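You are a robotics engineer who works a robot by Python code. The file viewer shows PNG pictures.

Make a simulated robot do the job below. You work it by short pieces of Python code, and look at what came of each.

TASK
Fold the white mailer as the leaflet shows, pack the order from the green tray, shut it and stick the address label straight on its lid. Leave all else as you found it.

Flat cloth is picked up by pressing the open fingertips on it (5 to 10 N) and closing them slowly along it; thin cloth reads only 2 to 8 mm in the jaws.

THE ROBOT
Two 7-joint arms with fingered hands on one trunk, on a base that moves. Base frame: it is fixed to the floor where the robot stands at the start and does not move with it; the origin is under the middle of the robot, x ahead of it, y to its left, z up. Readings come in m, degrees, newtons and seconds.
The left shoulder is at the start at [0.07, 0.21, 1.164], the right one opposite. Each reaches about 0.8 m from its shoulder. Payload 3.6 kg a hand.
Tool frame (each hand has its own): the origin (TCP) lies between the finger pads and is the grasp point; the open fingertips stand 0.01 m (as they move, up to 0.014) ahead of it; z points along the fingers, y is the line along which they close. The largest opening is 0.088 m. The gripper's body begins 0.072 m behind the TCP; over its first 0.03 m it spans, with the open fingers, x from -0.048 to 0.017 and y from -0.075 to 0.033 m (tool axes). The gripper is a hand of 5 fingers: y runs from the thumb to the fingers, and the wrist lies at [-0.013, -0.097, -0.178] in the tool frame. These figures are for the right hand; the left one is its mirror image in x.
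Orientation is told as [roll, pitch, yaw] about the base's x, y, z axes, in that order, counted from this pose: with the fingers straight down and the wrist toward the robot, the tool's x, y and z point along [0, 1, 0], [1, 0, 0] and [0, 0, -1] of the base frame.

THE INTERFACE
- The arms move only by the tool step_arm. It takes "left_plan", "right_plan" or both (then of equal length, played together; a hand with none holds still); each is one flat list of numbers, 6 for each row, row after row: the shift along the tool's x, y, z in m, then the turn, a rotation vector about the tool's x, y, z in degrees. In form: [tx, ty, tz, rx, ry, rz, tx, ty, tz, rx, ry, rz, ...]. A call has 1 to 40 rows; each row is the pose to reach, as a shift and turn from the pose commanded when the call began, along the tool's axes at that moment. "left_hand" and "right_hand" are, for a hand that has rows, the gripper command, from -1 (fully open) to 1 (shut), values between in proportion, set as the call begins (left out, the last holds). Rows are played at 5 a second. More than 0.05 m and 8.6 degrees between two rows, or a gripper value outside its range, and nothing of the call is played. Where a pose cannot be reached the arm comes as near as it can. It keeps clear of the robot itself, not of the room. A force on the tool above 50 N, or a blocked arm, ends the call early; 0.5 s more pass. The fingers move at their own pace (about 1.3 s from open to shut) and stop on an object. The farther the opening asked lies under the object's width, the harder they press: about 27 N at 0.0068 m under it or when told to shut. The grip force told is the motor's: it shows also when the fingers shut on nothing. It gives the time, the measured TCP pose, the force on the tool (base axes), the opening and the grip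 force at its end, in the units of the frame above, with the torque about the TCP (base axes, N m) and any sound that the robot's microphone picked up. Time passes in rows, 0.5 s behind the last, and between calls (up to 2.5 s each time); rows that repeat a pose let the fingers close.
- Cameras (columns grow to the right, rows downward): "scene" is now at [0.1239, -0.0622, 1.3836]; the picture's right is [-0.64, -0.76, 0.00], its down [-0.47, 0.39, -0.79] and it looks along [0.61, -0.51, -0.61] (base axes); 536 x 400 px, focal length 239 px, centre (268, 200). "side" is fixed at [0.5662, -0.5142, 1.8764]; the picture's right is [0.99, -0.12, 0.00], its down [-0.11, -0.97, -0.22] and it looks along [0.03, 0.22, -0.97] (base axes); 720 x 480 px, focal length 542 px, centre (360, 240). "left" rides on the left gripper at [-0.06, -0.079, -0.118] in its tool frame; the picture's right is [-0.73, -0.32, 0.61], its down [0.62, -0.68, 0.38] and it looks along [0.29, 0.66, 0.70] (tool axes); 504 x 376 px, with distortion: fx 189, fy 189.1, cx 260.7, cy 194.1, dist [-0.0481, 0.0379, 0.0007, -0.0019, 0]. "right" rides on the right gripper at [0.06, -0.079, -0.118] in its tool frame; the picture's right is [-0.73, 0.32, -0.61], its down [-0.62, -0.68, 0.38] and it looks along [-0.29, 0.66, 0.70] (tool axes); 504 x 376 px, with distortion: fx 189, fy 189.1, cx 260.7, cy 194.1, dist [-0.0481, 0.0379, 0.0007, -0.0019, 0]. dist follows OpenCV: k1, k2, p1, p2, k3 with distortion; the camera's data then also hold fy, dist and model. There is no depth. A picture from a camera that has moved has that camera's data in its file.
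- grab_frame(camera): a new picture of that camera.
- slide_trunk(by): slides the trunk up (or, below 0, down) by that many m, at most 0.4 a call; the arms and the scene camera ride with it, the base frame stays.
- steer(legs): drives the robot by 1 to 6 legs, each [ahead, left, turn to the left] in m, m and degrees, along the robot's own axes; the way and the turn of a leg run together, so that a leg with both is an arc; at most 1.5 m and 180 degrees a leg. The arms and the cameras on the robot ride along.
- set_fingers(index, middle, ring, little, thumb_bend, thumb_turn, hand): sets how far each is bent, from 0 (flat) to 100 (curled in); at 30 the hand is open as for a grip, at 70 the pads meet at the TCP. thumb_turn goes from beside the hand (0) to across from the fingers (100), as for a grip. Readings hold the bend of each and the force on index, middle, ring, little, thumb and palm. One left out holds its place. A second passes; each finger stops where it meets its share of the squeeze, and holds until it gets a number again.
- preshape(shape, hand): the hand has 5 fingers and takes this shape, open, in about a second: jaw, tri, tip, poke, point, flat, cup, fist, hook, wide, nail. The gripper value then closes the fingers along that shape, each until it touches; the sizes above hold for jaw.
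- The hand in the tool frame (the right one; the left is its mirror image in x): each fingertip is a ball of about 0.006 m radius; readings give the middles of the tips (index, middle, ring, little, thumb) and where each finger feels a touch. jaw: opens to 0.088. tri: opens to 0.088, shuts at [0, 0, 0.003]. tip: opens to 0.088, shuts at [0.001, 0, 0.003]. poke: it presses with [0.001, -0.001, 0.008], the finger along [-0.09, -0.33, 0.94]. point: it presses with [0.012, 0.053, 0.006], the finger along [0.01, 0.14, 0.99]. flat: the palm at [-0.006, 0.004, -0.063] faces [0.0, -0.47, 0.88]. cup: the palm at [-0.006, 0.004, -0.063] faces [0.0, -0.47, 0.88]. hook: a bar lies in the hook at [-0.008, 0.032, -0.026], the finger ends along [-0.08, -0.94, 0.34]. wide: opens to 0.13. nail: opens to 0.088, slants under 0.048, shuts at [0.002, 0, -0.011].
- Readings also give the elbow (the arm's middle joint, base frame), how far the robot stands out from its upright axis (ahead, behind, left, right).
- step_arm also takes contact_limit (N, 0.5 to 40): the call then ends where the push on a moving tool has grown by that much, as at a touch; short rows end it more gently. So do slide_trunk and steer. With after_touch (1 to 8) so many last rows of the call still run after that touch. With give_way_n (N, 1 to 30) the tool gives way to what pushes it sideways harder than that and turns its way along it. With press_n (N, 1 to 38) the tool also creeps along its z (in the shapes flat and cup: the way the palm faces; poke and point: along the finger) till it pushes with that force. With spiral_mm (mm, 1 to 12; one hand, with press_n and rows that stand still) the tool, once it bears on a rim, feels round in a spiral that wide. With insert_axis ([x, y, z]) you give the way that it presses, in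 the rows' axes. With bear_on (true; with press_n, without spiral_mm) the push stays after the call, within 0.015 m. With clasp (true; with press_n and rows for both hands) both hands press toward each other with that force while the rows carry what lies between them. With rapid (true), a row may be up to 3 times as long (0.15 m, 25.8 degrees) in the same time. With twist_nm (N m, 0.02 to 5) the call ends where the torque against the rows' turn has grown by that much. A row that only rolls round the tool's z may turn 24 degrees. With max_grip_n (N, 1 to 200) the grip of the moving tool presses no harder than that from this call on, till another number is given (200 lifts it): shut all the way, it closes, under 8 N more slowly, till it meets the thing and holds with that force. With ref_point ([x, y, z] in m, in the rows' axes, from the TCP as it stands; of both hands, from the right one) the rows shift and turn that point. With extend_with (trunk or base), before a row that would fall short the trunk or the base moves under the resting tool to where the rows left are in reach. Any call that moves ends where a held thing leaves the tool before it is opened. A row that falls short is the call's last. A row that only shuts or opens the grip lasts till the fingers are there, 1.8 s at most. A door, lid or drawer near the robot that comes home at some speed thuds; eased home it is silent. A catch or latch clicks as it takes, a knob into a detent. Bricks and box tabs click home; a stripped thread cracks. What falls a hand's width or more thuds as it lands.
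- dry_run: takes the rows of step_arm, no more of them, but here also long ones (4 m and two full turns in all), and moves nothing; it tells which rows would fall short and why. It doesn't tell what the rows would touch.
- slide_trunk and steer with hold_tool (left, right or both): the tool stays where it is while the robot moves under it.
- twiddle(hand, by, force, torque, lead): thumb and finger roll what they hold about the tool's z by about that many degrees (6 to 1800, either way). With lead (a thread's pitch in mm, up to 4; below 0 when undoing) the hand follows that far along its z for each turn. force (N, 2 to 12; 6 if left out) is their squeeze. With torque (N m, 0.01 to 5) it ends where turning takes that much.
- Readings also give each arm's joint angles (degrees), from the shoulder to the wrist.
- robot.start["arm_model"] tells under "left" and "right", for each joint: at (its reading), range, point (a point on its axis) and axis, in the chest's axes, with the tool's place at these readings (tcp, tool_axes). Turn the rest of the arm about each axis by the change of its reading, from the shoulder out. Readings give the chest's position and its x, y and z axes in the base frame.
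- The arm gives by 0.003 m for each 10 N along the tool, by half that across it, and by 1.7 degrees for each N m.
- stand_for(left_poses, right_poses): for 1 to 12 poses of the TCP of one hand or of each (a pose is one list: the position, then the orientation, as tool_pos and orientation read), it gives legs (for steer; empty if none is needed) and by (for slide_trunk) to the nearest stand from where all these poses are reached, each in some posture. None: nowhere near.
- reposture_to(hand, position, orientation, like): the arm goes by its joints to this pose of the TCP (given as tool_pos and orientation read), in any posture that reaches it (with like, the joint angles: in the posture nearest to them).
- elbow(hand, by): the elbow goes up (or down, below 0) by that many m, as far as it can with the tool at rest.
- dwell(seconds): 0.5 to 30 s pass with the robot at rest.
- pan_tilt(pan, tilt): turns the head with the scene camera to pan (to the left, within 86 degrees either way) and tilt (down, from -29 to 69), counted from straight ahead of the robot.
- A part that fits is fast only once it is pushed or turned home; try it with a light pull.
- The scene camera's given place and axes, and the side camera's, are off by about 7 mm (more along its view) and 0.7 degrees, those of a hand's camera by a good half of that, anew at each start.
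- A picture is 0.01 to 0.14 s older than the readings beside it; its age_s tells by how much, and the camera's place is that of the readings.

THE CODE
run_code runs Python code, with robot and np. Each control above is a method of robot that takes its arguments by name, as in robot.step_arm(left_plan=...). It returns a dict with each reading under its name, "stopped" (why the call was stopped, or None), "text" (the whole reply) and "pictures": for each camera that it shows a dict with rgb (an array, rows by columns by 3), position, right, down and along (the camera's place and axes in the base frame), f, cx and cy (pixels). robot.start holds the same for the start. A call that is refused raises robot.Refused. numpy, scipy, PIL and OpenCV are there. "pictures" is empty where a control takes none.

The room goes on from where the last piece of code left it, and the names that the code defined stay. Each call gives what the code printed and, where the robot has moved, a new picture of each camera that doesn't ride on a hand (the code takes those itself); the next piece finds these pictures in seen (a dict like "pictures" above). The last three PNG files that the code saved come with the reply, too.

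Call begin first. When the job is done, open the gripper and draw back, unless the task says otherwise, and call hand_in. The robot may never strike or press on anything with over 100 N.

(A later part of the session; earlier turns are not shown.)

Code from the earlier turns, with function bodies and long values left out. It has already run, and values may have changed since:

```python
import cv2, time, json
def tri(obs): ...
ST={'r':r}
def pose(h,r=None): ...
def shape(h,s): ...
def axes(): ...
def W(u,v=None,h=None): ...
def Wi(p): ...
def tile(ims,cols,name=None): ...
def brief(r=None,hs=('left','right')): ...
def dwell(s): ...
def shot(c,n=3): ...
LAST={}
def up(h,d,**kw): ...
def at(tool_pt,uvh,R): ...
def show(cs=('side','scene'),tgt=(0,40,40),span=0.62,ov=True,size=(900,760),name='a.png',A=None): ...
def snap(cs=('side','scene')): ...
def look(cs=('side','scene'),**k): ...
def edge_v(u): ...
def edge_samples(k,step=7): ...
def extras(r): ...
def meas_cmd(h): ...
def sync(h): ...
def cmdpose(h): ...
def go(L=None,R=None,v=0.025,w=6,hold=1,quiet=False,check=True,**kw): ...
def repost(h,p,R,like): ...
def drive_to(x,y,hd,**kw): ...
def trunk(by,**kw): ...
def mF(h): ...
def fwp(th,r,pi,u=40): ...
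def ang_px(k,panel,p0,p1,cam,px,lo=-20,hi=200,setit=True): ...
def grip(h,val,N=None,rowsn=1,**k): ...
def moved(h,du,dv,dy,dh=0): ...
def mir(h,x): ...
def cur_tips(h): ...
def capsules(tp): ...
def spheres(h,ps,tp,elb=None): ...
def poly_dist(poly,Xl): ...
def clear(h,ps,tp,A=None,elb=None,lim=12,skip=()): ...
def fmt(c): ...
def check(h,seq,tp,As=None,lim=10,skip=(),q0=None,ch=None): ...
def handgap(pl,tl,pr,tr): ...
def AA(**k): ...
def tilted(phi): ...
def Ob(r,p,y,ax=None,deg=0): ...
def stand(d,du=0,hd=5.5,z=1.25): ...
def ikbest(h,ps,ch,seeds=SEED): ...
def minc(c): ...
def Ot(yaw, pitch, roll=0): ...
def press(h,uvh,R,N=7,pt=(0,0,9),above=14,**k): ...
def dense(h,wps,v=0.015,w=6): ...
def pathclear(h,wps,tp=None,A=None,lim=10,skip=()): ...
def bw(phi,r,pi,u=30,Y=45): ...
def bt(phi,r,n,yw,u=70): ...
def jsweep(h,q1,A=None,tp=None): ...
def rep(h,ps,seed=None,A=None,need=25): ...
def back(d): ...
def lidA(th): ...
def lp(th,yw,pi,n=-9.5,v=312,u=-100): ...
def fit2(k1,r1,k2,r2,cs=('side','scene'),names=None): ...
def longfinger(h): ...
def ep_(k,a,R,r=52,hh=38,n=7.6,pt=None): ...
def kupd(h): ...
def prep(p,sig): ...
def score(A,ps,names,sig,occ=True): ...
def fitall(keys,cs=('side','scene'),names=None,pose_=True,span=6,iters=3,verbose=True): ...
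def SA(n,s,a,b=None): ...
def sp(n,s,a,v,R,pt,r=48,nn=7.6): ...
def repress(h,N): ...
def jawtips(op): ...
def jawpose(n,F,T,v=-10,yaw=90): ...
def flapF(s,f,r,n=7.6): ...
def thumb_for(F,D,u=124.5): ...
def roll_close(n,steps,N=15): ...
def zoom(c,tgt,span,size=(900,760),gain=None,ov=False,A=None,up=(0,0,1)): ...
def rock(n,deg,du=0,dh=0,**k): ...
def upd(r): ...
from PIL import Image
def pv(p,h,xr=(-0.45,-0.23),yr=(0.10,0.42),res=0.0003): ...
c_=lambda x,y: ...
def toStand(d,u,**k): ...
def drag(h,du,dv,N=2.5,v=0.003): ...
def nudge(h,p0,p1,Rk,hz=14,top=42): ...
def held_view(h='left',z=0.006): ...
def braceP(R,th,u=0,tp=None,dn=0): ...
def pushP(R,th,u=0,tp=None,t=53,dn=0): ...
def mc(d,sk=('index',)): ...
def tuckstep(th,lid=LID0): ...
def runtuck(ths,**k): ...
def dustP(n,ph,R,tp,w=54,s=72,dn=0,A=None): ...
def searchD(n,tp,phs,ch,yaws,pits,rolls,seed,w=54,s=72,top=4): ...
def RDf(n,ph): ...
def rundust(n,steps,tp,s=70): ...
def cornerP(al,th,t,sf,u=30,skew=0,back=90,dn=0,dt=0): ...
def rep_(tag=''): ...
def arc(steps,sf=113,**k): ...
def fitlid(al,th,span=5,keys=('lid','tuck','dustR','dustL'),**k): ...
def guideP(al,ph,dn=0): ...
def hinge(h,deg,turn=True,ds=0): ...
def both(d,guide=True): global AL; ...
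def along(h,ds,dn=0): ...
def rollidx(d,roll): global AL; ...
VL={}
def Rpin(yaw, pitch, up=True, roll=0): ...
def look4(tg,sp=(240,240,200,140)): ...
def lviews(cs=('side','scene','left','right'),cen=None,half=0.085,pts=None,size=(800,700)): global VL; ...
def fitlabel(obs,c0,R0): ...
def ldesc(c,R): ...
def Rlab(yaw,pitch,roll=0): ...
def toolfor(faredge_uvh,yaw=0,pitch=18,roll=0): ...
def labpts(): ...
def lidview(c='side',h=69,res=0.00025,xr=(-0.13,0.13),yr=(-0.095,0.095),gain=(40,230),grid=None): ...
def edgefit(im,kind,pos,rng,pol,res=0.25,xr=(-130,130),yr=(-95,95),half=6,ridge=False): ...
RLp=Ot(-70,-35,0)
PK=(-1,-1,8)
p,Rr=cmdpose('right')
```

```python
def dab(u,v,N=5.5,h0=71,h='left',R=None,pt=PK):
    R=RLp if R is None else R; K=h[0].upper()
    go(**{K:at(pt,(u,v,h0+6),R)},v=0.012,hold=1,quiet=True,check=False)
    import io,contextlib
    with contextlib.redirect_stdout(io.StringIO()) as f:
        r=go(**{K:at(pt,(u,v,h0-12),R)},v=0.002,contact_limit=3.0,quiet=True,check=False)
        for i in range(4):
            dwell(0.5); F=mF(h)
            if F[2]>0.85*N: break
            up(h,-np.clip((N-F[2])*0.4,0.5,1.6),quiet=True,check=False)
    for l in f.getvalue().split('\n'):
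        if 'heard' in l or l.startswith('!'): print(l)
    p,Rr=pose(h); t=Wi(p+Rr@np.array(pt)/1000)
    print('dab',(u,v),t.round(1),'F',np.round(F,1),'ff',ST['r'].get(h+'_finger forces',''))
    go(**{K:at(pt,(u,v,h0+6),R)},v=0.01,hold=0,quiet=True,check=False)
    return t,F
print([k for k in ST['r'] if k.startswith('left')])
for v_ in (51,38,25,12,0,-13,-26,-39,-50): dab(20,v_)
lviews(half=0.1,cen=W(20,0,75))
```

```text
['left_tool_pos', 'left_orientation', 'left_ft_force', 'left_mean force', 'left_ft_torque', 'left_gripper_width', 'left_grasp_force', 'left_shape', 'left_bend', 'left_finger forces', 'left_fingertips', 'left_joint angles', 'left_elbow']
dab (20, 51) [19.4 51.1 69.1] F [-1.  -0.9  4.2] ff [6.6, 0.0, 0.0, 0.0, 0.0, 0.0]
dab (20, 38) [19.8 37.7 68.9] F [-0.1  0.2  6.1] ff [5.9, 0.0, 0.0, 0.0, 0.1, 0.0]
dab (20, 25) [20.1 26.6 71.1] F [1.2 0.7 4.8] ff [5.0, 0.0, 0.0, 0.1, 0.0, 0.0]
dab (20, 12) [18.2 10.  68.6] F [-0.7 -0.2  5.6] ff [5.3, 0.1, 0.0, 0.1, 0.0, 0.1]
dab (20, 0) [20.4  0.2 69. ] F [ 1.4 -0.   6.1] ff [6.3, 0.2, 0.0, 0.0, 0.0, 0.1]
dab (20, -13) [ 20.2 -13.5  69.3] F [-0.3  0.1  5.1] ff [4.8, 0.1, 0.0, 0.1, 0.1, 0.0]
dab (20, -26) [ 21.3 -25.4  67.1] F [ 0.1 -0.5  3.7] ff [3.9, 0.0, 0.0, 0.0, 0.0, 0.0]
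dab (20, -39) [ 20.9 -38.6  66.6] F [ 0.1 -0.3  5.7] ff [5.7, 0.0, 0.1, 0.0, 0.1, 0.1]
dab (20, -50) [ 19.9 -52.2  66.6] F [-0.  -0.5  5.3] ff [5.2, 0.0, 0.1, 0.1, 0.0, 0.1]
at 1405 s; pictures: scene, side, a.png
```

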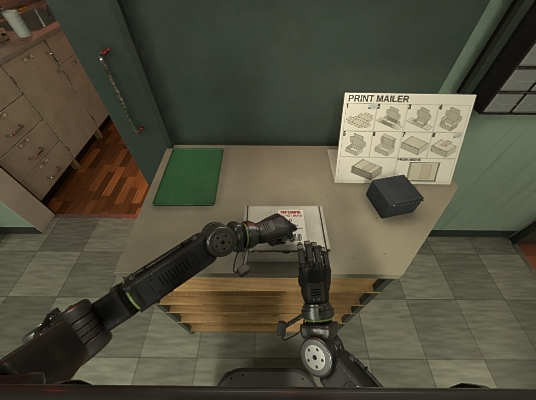

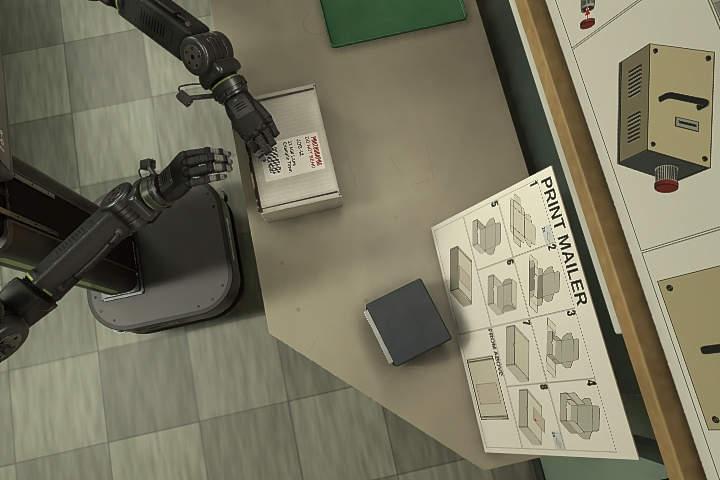

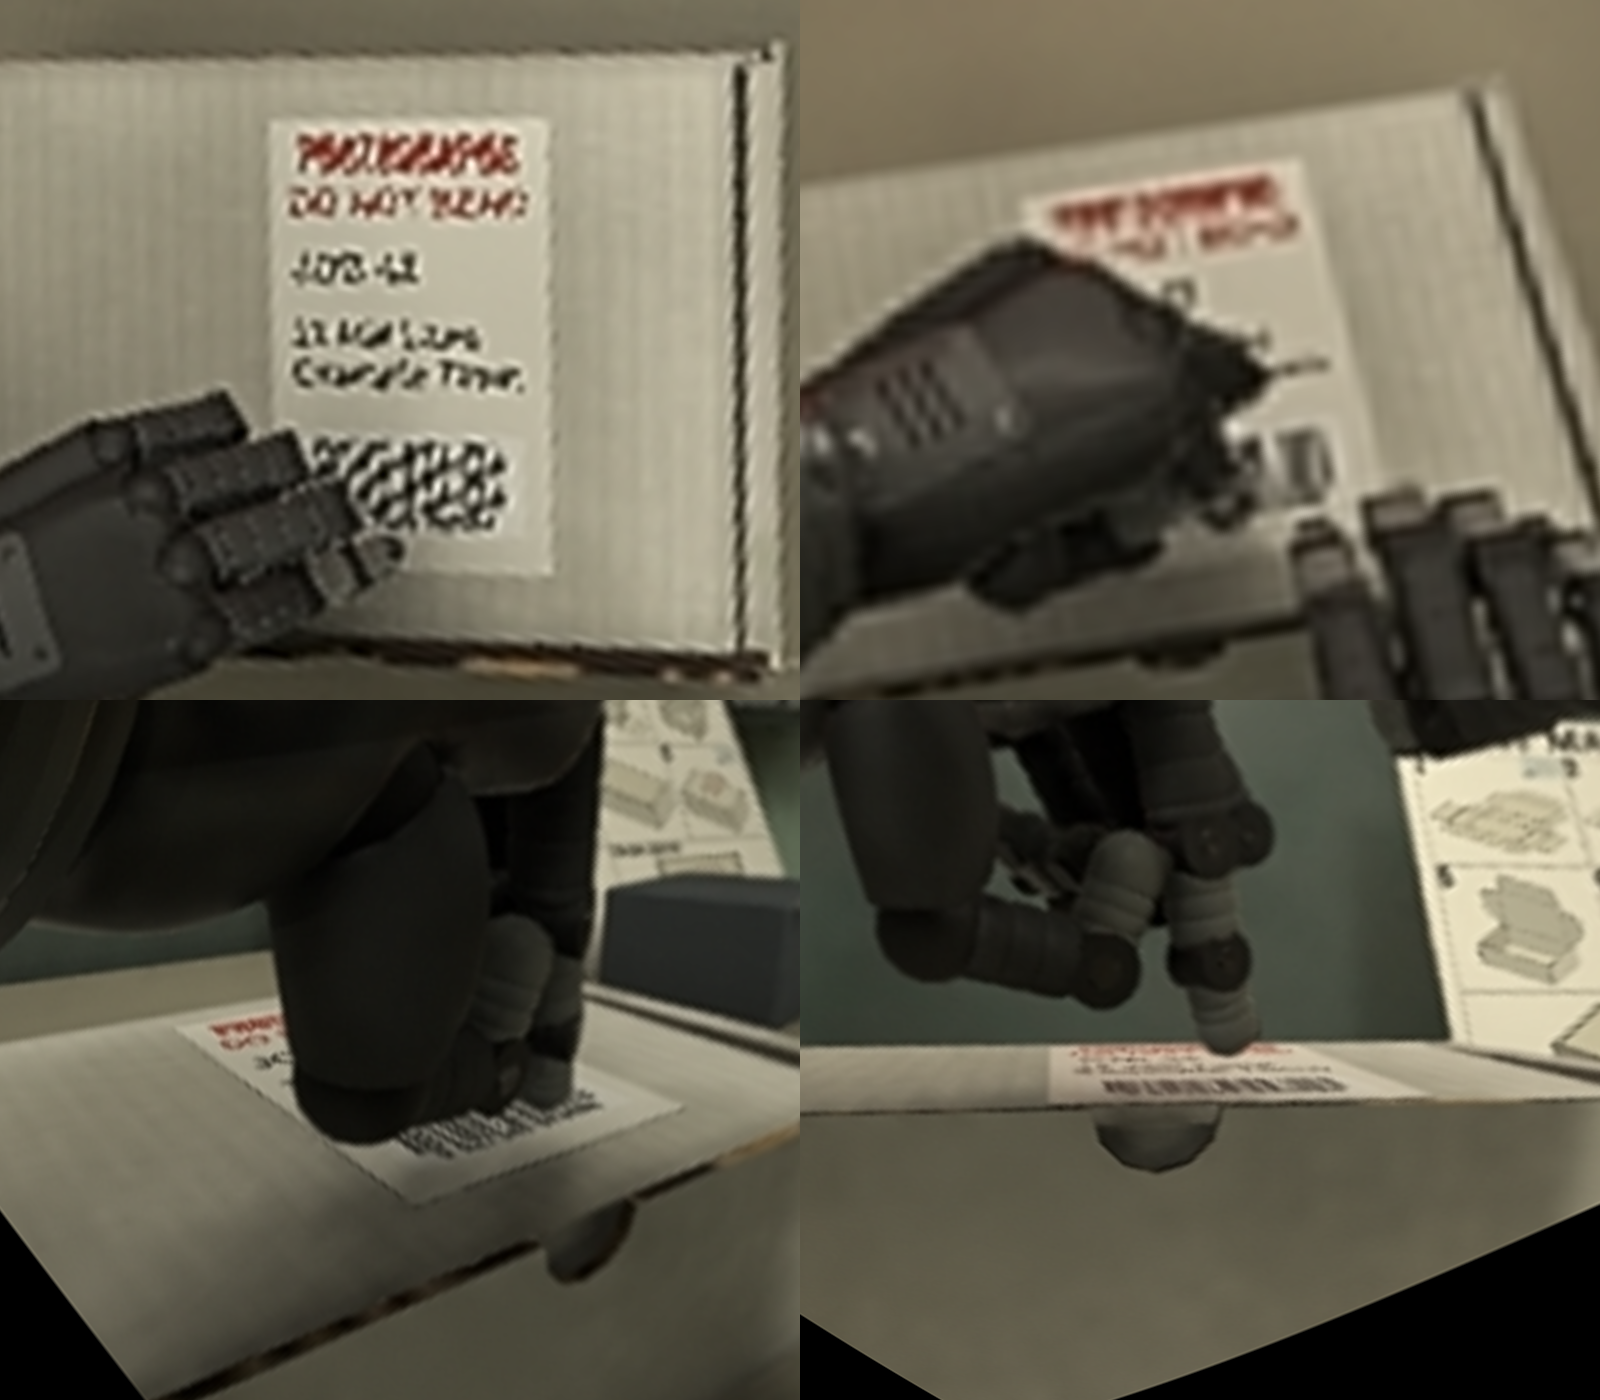

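```python
go(R=(W(190,-90,170),Ot(30,-60,0)),v=0.02)
for v_ in (-50,-33,-16,0,17,34,51): dab(50,v_,h0=70)
for v_ in (51,34,17,0,-16,-33,-50): dab(-9,v_,h0=70)
go(L=(W(-110,-10,150),RLp),v=0.02)
lviews(half=0.13,cen=W(10,0,70))
```

```text
R uvh[190.4 -88.1 168.7] o[ -0.1 -59.8  30.2] F[0.4 0.8 0.2] w11.4 g0.0 ff[0.0, 0.0, 0.0, 0.0, 0.0, 0.1] q[-30, 70, -16, 121, 60, 34, -14]
dab (50, -50) [ 50.2 -49.8  66.6] F [ 0.5 -0.7  4.9] ff [4.9, 0.0, 0.1, 0.0, 0.0, 0.1]
dab (50, -33) [ 48.6 -32.8  66.8] F [-0.3  0.   4.7] ff [4.6, 0.0, 0.1, 0.0, 0.1, 0.1]
dab (50, -16) [ 49.6 -16.7  68.4] F [1.8 0.6 5.3] ff [5.2, 0.1, 0.0, 0.0, 0.0, 0.1]
dab (50, 0) [49.7 -0.7 68.3] F [0.3 0.4 6. ] ff [6.3, 0.1, 0.0, 0.0, 0.0, 0.0]
dab (50, 17) [51.1 16.9 70.3] F [1.8 0.6 6. ] ff [6.4, 0.0, 0.0, 0.0, 0.0, 0.0]
dab (50, 34) [50.  34.7 69.5] F [-0.8 -0.1  4.7] ff [4.8, 0.0, 0.0, 0.1, 0.0, 0.1]
dab (50, 51) [49.8 50.3 69.5] F [-0.7 -0.6  3.6] ff [4.2, 0.0, 0.0, 0.0, 0.0, 0.0]
dab (-9, 51) [-8.  49.1 71.2] F [ 0.3 -0.2  5.3] ff [5.7, 0.1, 0.0, 0.0, 0.0, 0.0]
dab (-9, 34) [-8.3 34.2 69.6] F [ 0.6 -0.2  6. ] ff [6.0, 0.1, 0.1, 0.0, 0.0, 0.0]
dab (-9, 17) [-8.8 17.7 70. ] F [1.  0.8 4.9] ff [4.7, 0.1, 0.1, 0.0, 0.1, 0.0]
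dab (-9, 0) [-10.2   0.3  68.6] F [ 0.3 -0.7  6. ] ff [5.7, 0.0, 0.1, 0.1, 0.0, 0.0]
dab (-9, -16) [-10.4 -17.1  68.5] F [-0.8 -1.2  5.8] ff [5.7, 0.0, 0.0, 0.0, 0.1, 0.0]
dab (-9, -33) [ -9.  -33.1  66. ] F [-1.2 -0.8  4.7] ff [4.7, 0.0, 0.0, 0.0, 0.0, 0.0]
dab (-9, -50) [-10.1 -49.   65.4] F [0.7 0.4 4.3] ff [6.7, 0.1, 0.0, 0.0, 0.1, 0.1]
 L uvh[-110.3   -9.2  149.6] o[ -0.3 -35.3 -70.1] F[-0.  -0.3  0.7] w0.2 g0.0 ff[0.0, 0.0, 0.0, 0.1, 0.0, 0.0] q[23, 41, -36, 104, 98, -41, -55]
at 1507 s; pictures: scene, side, a.png
```

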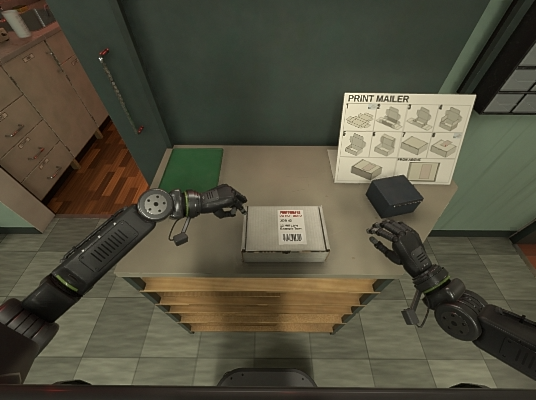

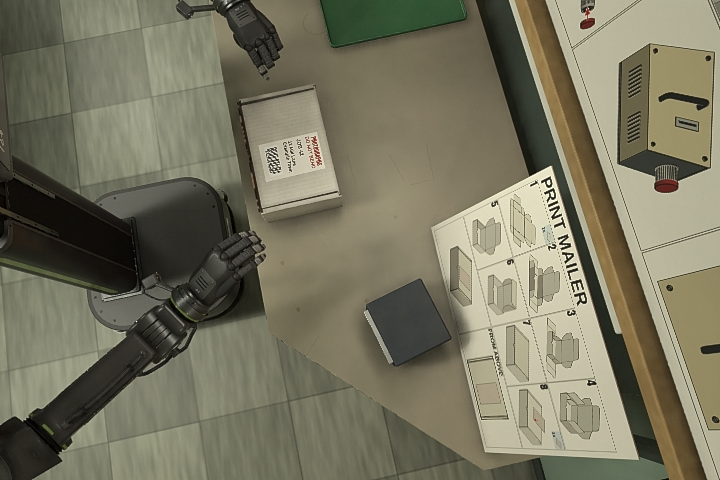

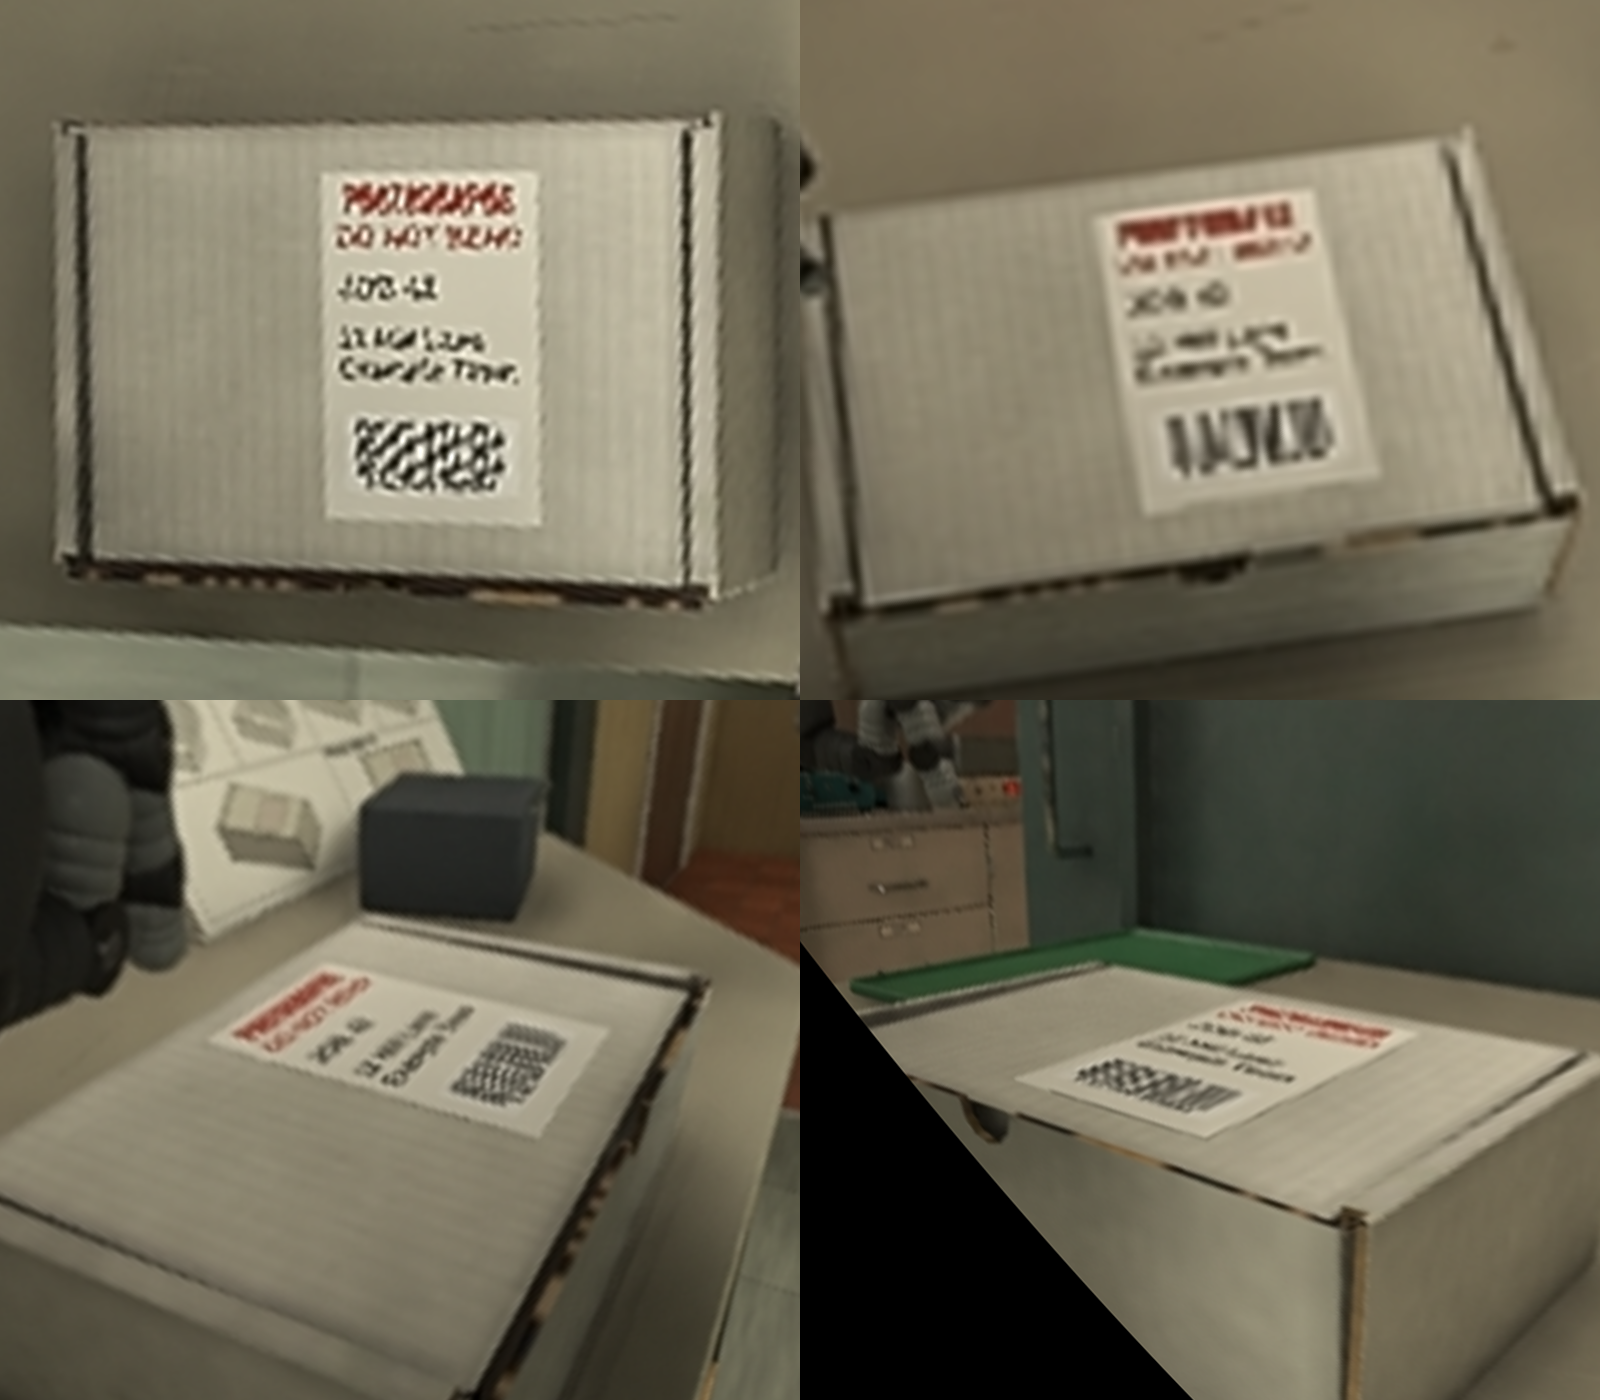

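```python
def meas():
    LAST['side']=shot('side',6); im=lidview(h=69)
    print('label L',edgefit(im,'v',-18,(-50,50),1,half=3),'R',edgefit(im,'v',58.5,(-50,50),-1,half=3),'near',edgefit(im,'h',-56,(-12,52),1,half=3),'| lid back',edgefit(im,'h',74,(-90,100),-1),'front',edgefit(im,'h',-72,(-90,100),1),'gaps',edgefit(im,'v',-107,(-65,65),0,ridge=True),edgefit(im,'v',107,(-65,65),0,ridge=True))
    return im
np.set_printoptions(legacy='1.25')
_=meas()
def stroke(u,v0,v1,N=4.5,h0=67.5,h1=69.5):
    go(L=at(PK,(u,v0,h0+9),RLp),v=0.02,hold=1,quiet=True)
    go(L=at(PK,(u,v0,h0-10),RLp),v=0.002,contact_limit=2.5,quiet=True,check=False)
    p,Rr=cmdpose('left')
    go(L=(p+axes()@np.array([0,(v1-v0)/1000,(h1-h0)/1000]),Rr),v=0.005,press_n=N,hold=1,check=False)
    up('left',10,quiet=True,check=False)
stroke(20,-50,-10,h1=68.3)
go(L=(W(-140,-10,150),RLp),v=0.025,quiet=True)
_=meas()
```

```text
label L (-18.1, 0.75, 0.17) R (57.7, 0.66, 0.22) near (-55.8, 0.04, 0.2) | lid back (73.4, -0.11, 0.17) front (-72.6, -0.15, 0.15) gaps (-107.6, 0.48, 0.15) (107.1, 0.16, 0.12)
  STOPPED (11 rows): stopped in row 8 (left hand): the force on the tool changed by as much as was asked; the commanded pose now li
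 L uvh[ 15.4 -11.8  75.7] o[ -0.2 -35.2 -70. ] F[-0.8 -0.4  1.4] w0.2 g0.0 ff[1.3, 0.1, 0.1, 0.1, 0.0, 0.1] q[25, 22, -48, 90, 84, -32, -55]
label L (-18.0, 0.77, 0.17) R (57.6, 0.64, 0.23) near (-55.7, 0.08, 0.19) | lid back (73.4, -0.11, 0.17) front (-72.6, -0.17, 0.16) gaps (-107.6, 0.51, 0.17) (107.1, 0.16, 0.12)
at 1517 s; pictures: scene, side
```

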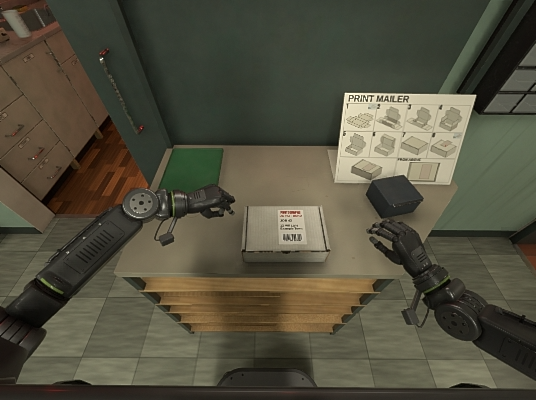

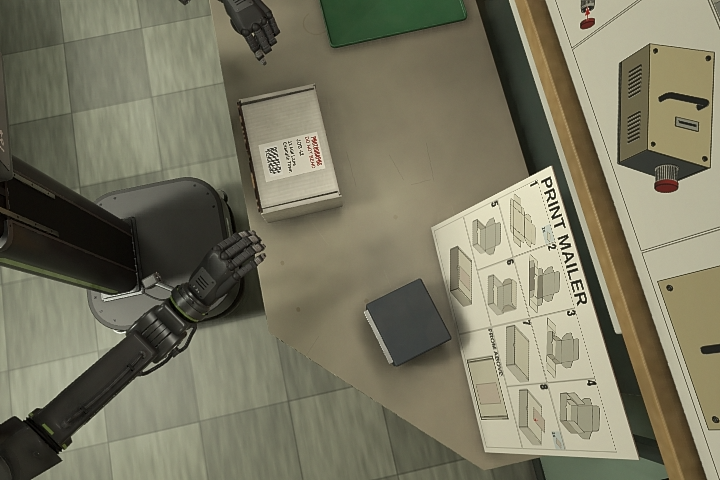

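```python
for u_ in (20,36,51,4,-11):
    stroke(u_,-52,52,N=6,h0=67,h1=70)
    if u_==20:
        print([l for l in ST['r']['text'].split('\n')][:2])
go(L=(W(-160,-20,170),RLp),v=0.025,quiet=True)
im=meas(); Image.fromarray(lidview(h=69,grid=0.02)).save('a.png')
```

```text
STOPPED (11 rows): stopped in row 7 (left hand): the force on the tool changed by as much as was asked; the commanded pose now li
 L uvh[16.5 52.9 77.8] o[ -0.3 -35.  -70. ] F[-1.4 -1.2  1.8] w0.2 g0.2 ff[1.9, 0.1, 0.1, 0.0, 0.0, 0.1] q[33, 15, -45, 74, 93, -37, -66]
['t: 1526.3', 'left_tool_pos: [0.5284, -0.1148, 0.9372]']
  STOPPED (11 rows): stopped in row 7 (left hand): the force on the tool changed by as much as was asked; the commanded pose now li
 L uvh[33.4 50.9 77.4] o[  0.4 -35.  -70.2] F[-1.  -2.8  4.8] w0.2 g0.0 ff[4.4, 0.1, 0.0, 0.0, 0.0, 0.1] q[33, 13, -46, 73, 91, -36, -65]
  STOPPED (11 rows): stopped in row 7 (left hand): the force on the tool changed by as much as was asked; the commanded pose now li
 L uvh[46.4 52.  78.8] o[ -0.2 -34.9 -70. ] F[-0.1 -1.2  3.4] w0.2 g0.1 ff[3.0, 0.0, 0.0, 0.0, 0.0, 0.1] q[34, 12, -47, 72, 90, -35, -64]
  STOPPED (11 rows): stopped in row 7 (left hand): the force on the tool changed by as much as was asked; the commanded pose now li
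 L uvh[-0.1 51.1 77.2] o[ -0.1 -35.2 -69.9] F[-0.5  0.1  2.2] w0.2 g0.1 ff[2.2, 0.1, 0.0, 0.0, 0.0, 0.0] q[32, 17, -44, 75, 95, -38, -67]
  STOPPED (11 rows): stopped in row 7 (left hand): the force on the tool changed by as much as was asked; the commanded pose now li
 L uvh[-14.5  51.   78.9] o[ -0.2 -35.  -70.4] F[ 0.3 -1.4  3.8] w0.2 g0.1 ff[3.5, 0.1, 0.0, 0.0, 0.0, 0.1] q[31, 19, -42, 76, 96, -40, -68]
label L (-18.1, 0.77, 0.17) R (57.6, 0.59, 0.25) near (-55.5, -0.14, 0.18) | lid back (73.6, -0.13, 0.17) front (-72.4, -0.16, 0.15) gaps (-107.6, 0.51, 0.17) (107.1, 0.15, 0.12)
at 1566 s; pictures: scene, side, a.png
```

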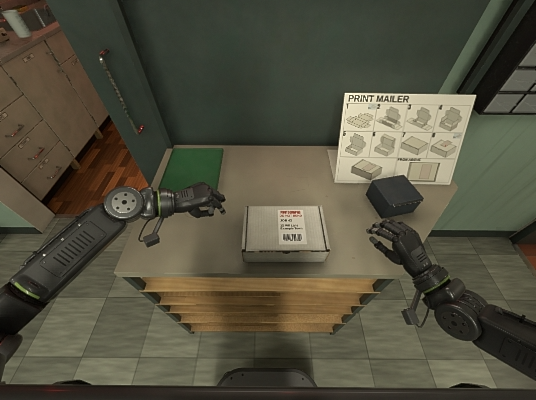

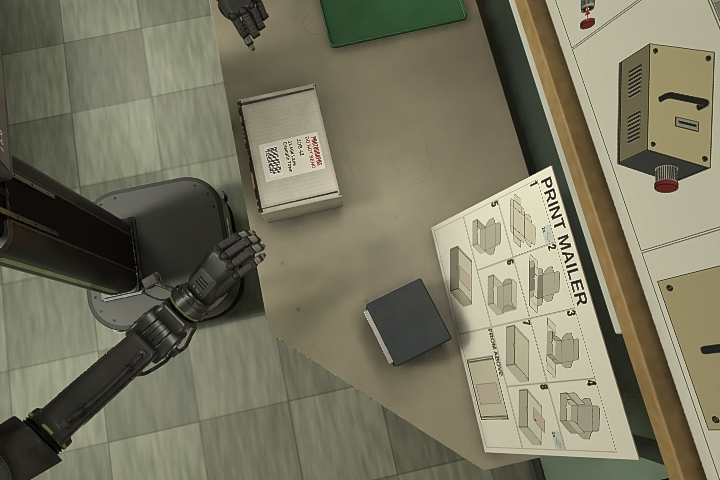

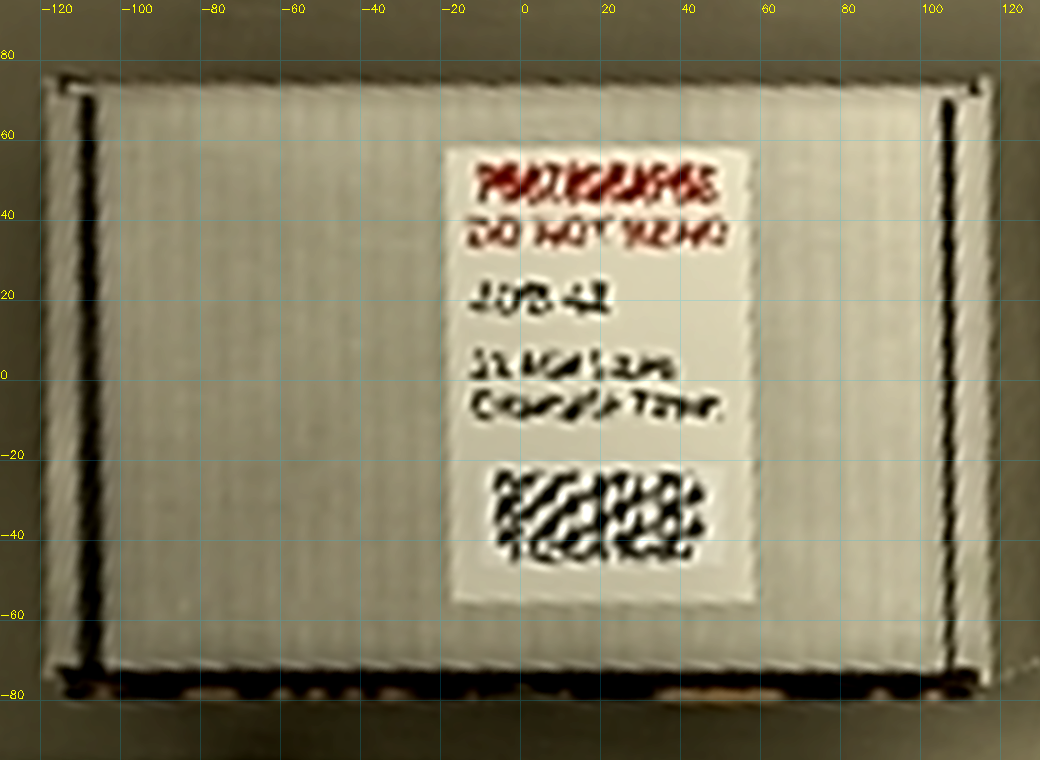

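```python
go(L=(W(-210,-70,200),RLp),R=(W(210,-100,200),Ot(30,-60,0)),v=0.02,quiet=True)
shape('left','jaw'); dwell(1.0)
grip('left',-1,rowsn=5); grip('right',-1,rowsn=5)
dwell(8)
snap(('left','right'))
A1=[zoom('left',(0,0,45),320),zoom('right',(0,0,45),320)]
toStand(0.66,-0.06)
dwell(3)
im=meas(); snap(('scene','right'))
tile(A1+[zoom('scene',(0,0,45),320),zoom('side',(0,0,45),320,up=axes()[:,1])],2,'a.png')
s0=robot.start['pictures']['side']['rgb'] if 'side' in robot.start['pictures'] else None
tile([cv2.resize(s0,None,fx=1.3,fy=1.3,interpolation=cv2.INTER_CUBIC),cv2.resize(LAST['side']['rgb'],None,fx=1.3,fy=1.3,interpolation=cv2.INTER_CUBIC)],2,'b.png')
brief(hs=['left','right'])
```

```text
L uvh[-210.   -69.   200.3] o[  0.1 -35.  -70.2] F[-0.6 -0.4  0.2] w88.1 g0.1 ff[0.0, 0.1, 0.0, 0.0, 0.0, 0.1] q[4, 60, -16, 118, 116, -43, -61]
 R uvh[ 209.7 -100.2  199.5] o[ -0.2 -59.7  30.4] F[-0.6 -0.9 -0.4] w87.9 g0.1 ff[0.0, 0.1, 0.1, 0.0, 0.1, 0.0] q[-51, 81, 1, 125, 69, 43, -15]
None [-0.1913, -0.1257, 6.1] [ -60. -662.    0.]
label L (-18.0, 0.79, 0.17) R (57.7, 0.58, 0.23) near (-55.5, -0.16, 0.18) | lid back (73.7, -0.12, 0.19) front (-72.5, -0.15, 0.12) gaps (-107.6, 0.58, 0.2) (107.1, 0.16, 0.13)
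 L uvh[-218.9 -232.2  201. ] o[  0.1 -35.  -70.1] F[ 0.9 -0.1 -0.2] w88.1 g0.0 ff[0.0, 0.0, 0.0, 0.0, 0.1, 0.1] q[5, 60, -16, 118, 116, -43, -61]
 R uvh[ 201.1 -263.6  199.4] o[ -0.2 -59.7  30.4] F[ 0.2 -0.1 -0.7] w87.9 g0.0 ff[0.0, 0.1, 0.0, 0.0, 0.0, 0.0] q[-52, 81, 2, 125, 69, 43, -15]
at 1586 s; pictures: scene, side, a.png, b.png
```

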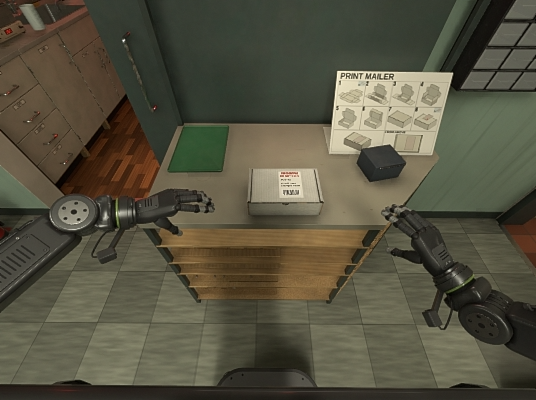

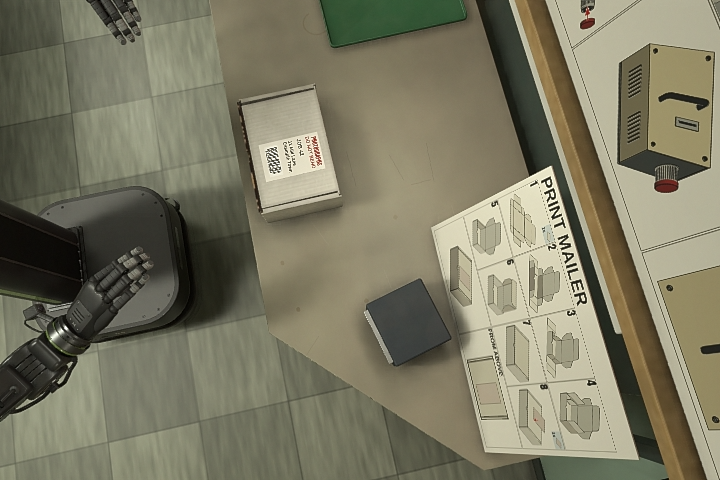

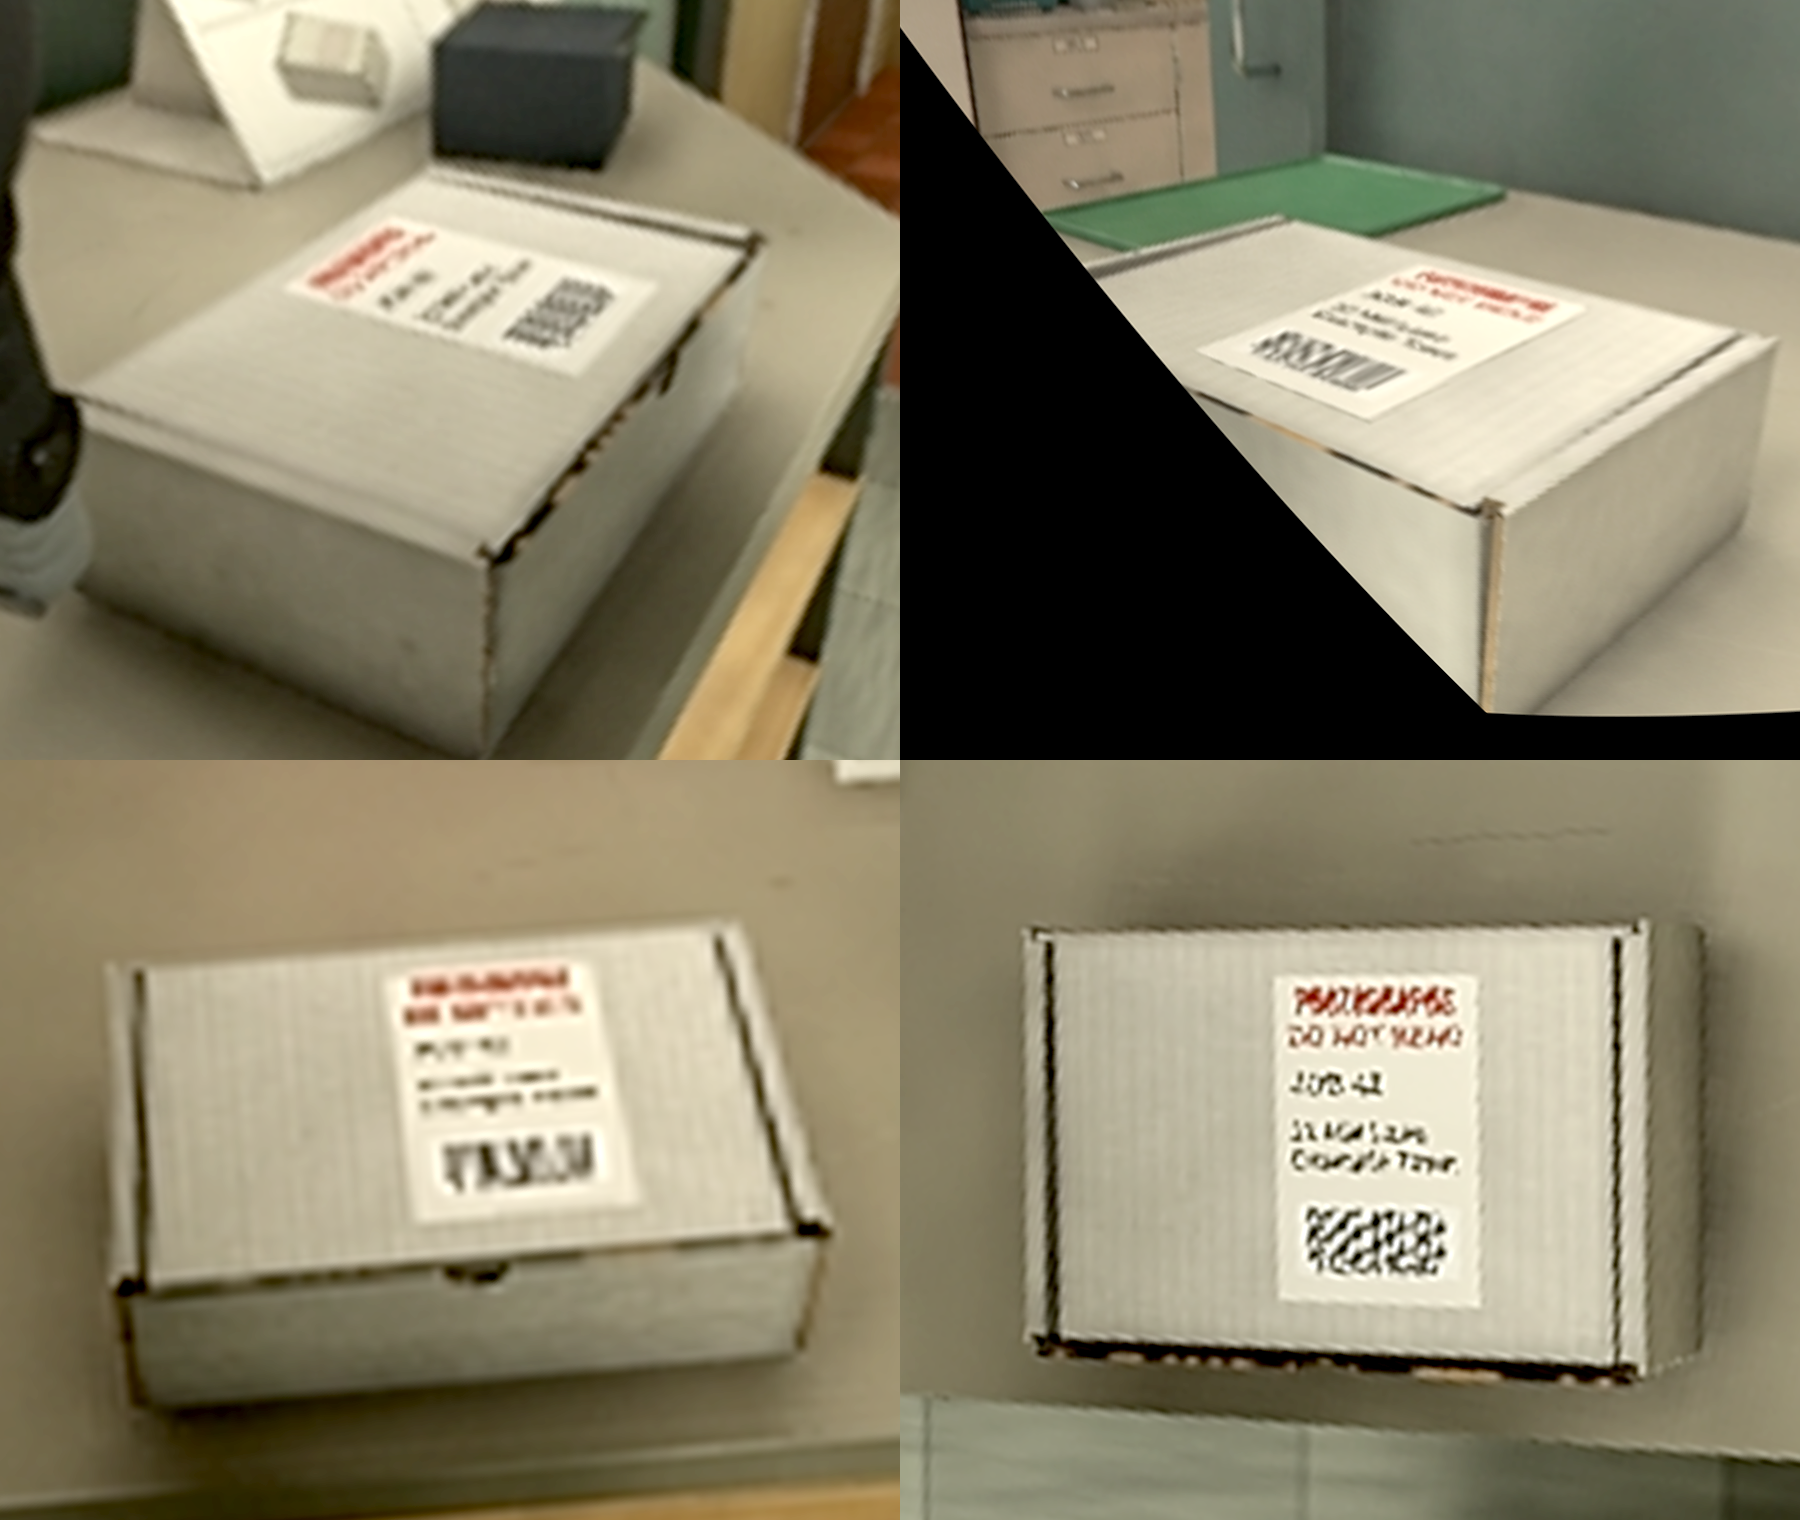

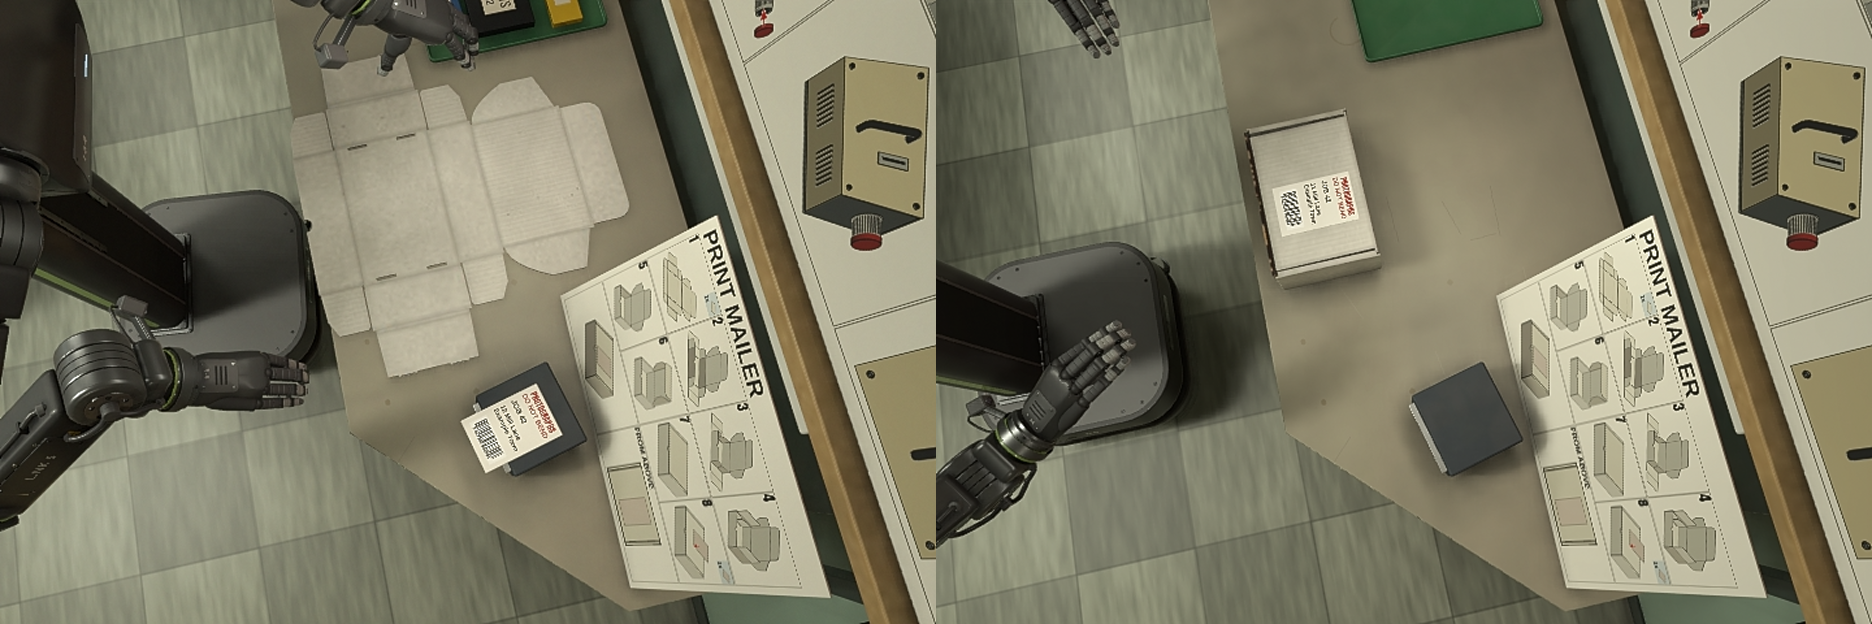

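Request:
hand_in()

```text
Handed in.
```

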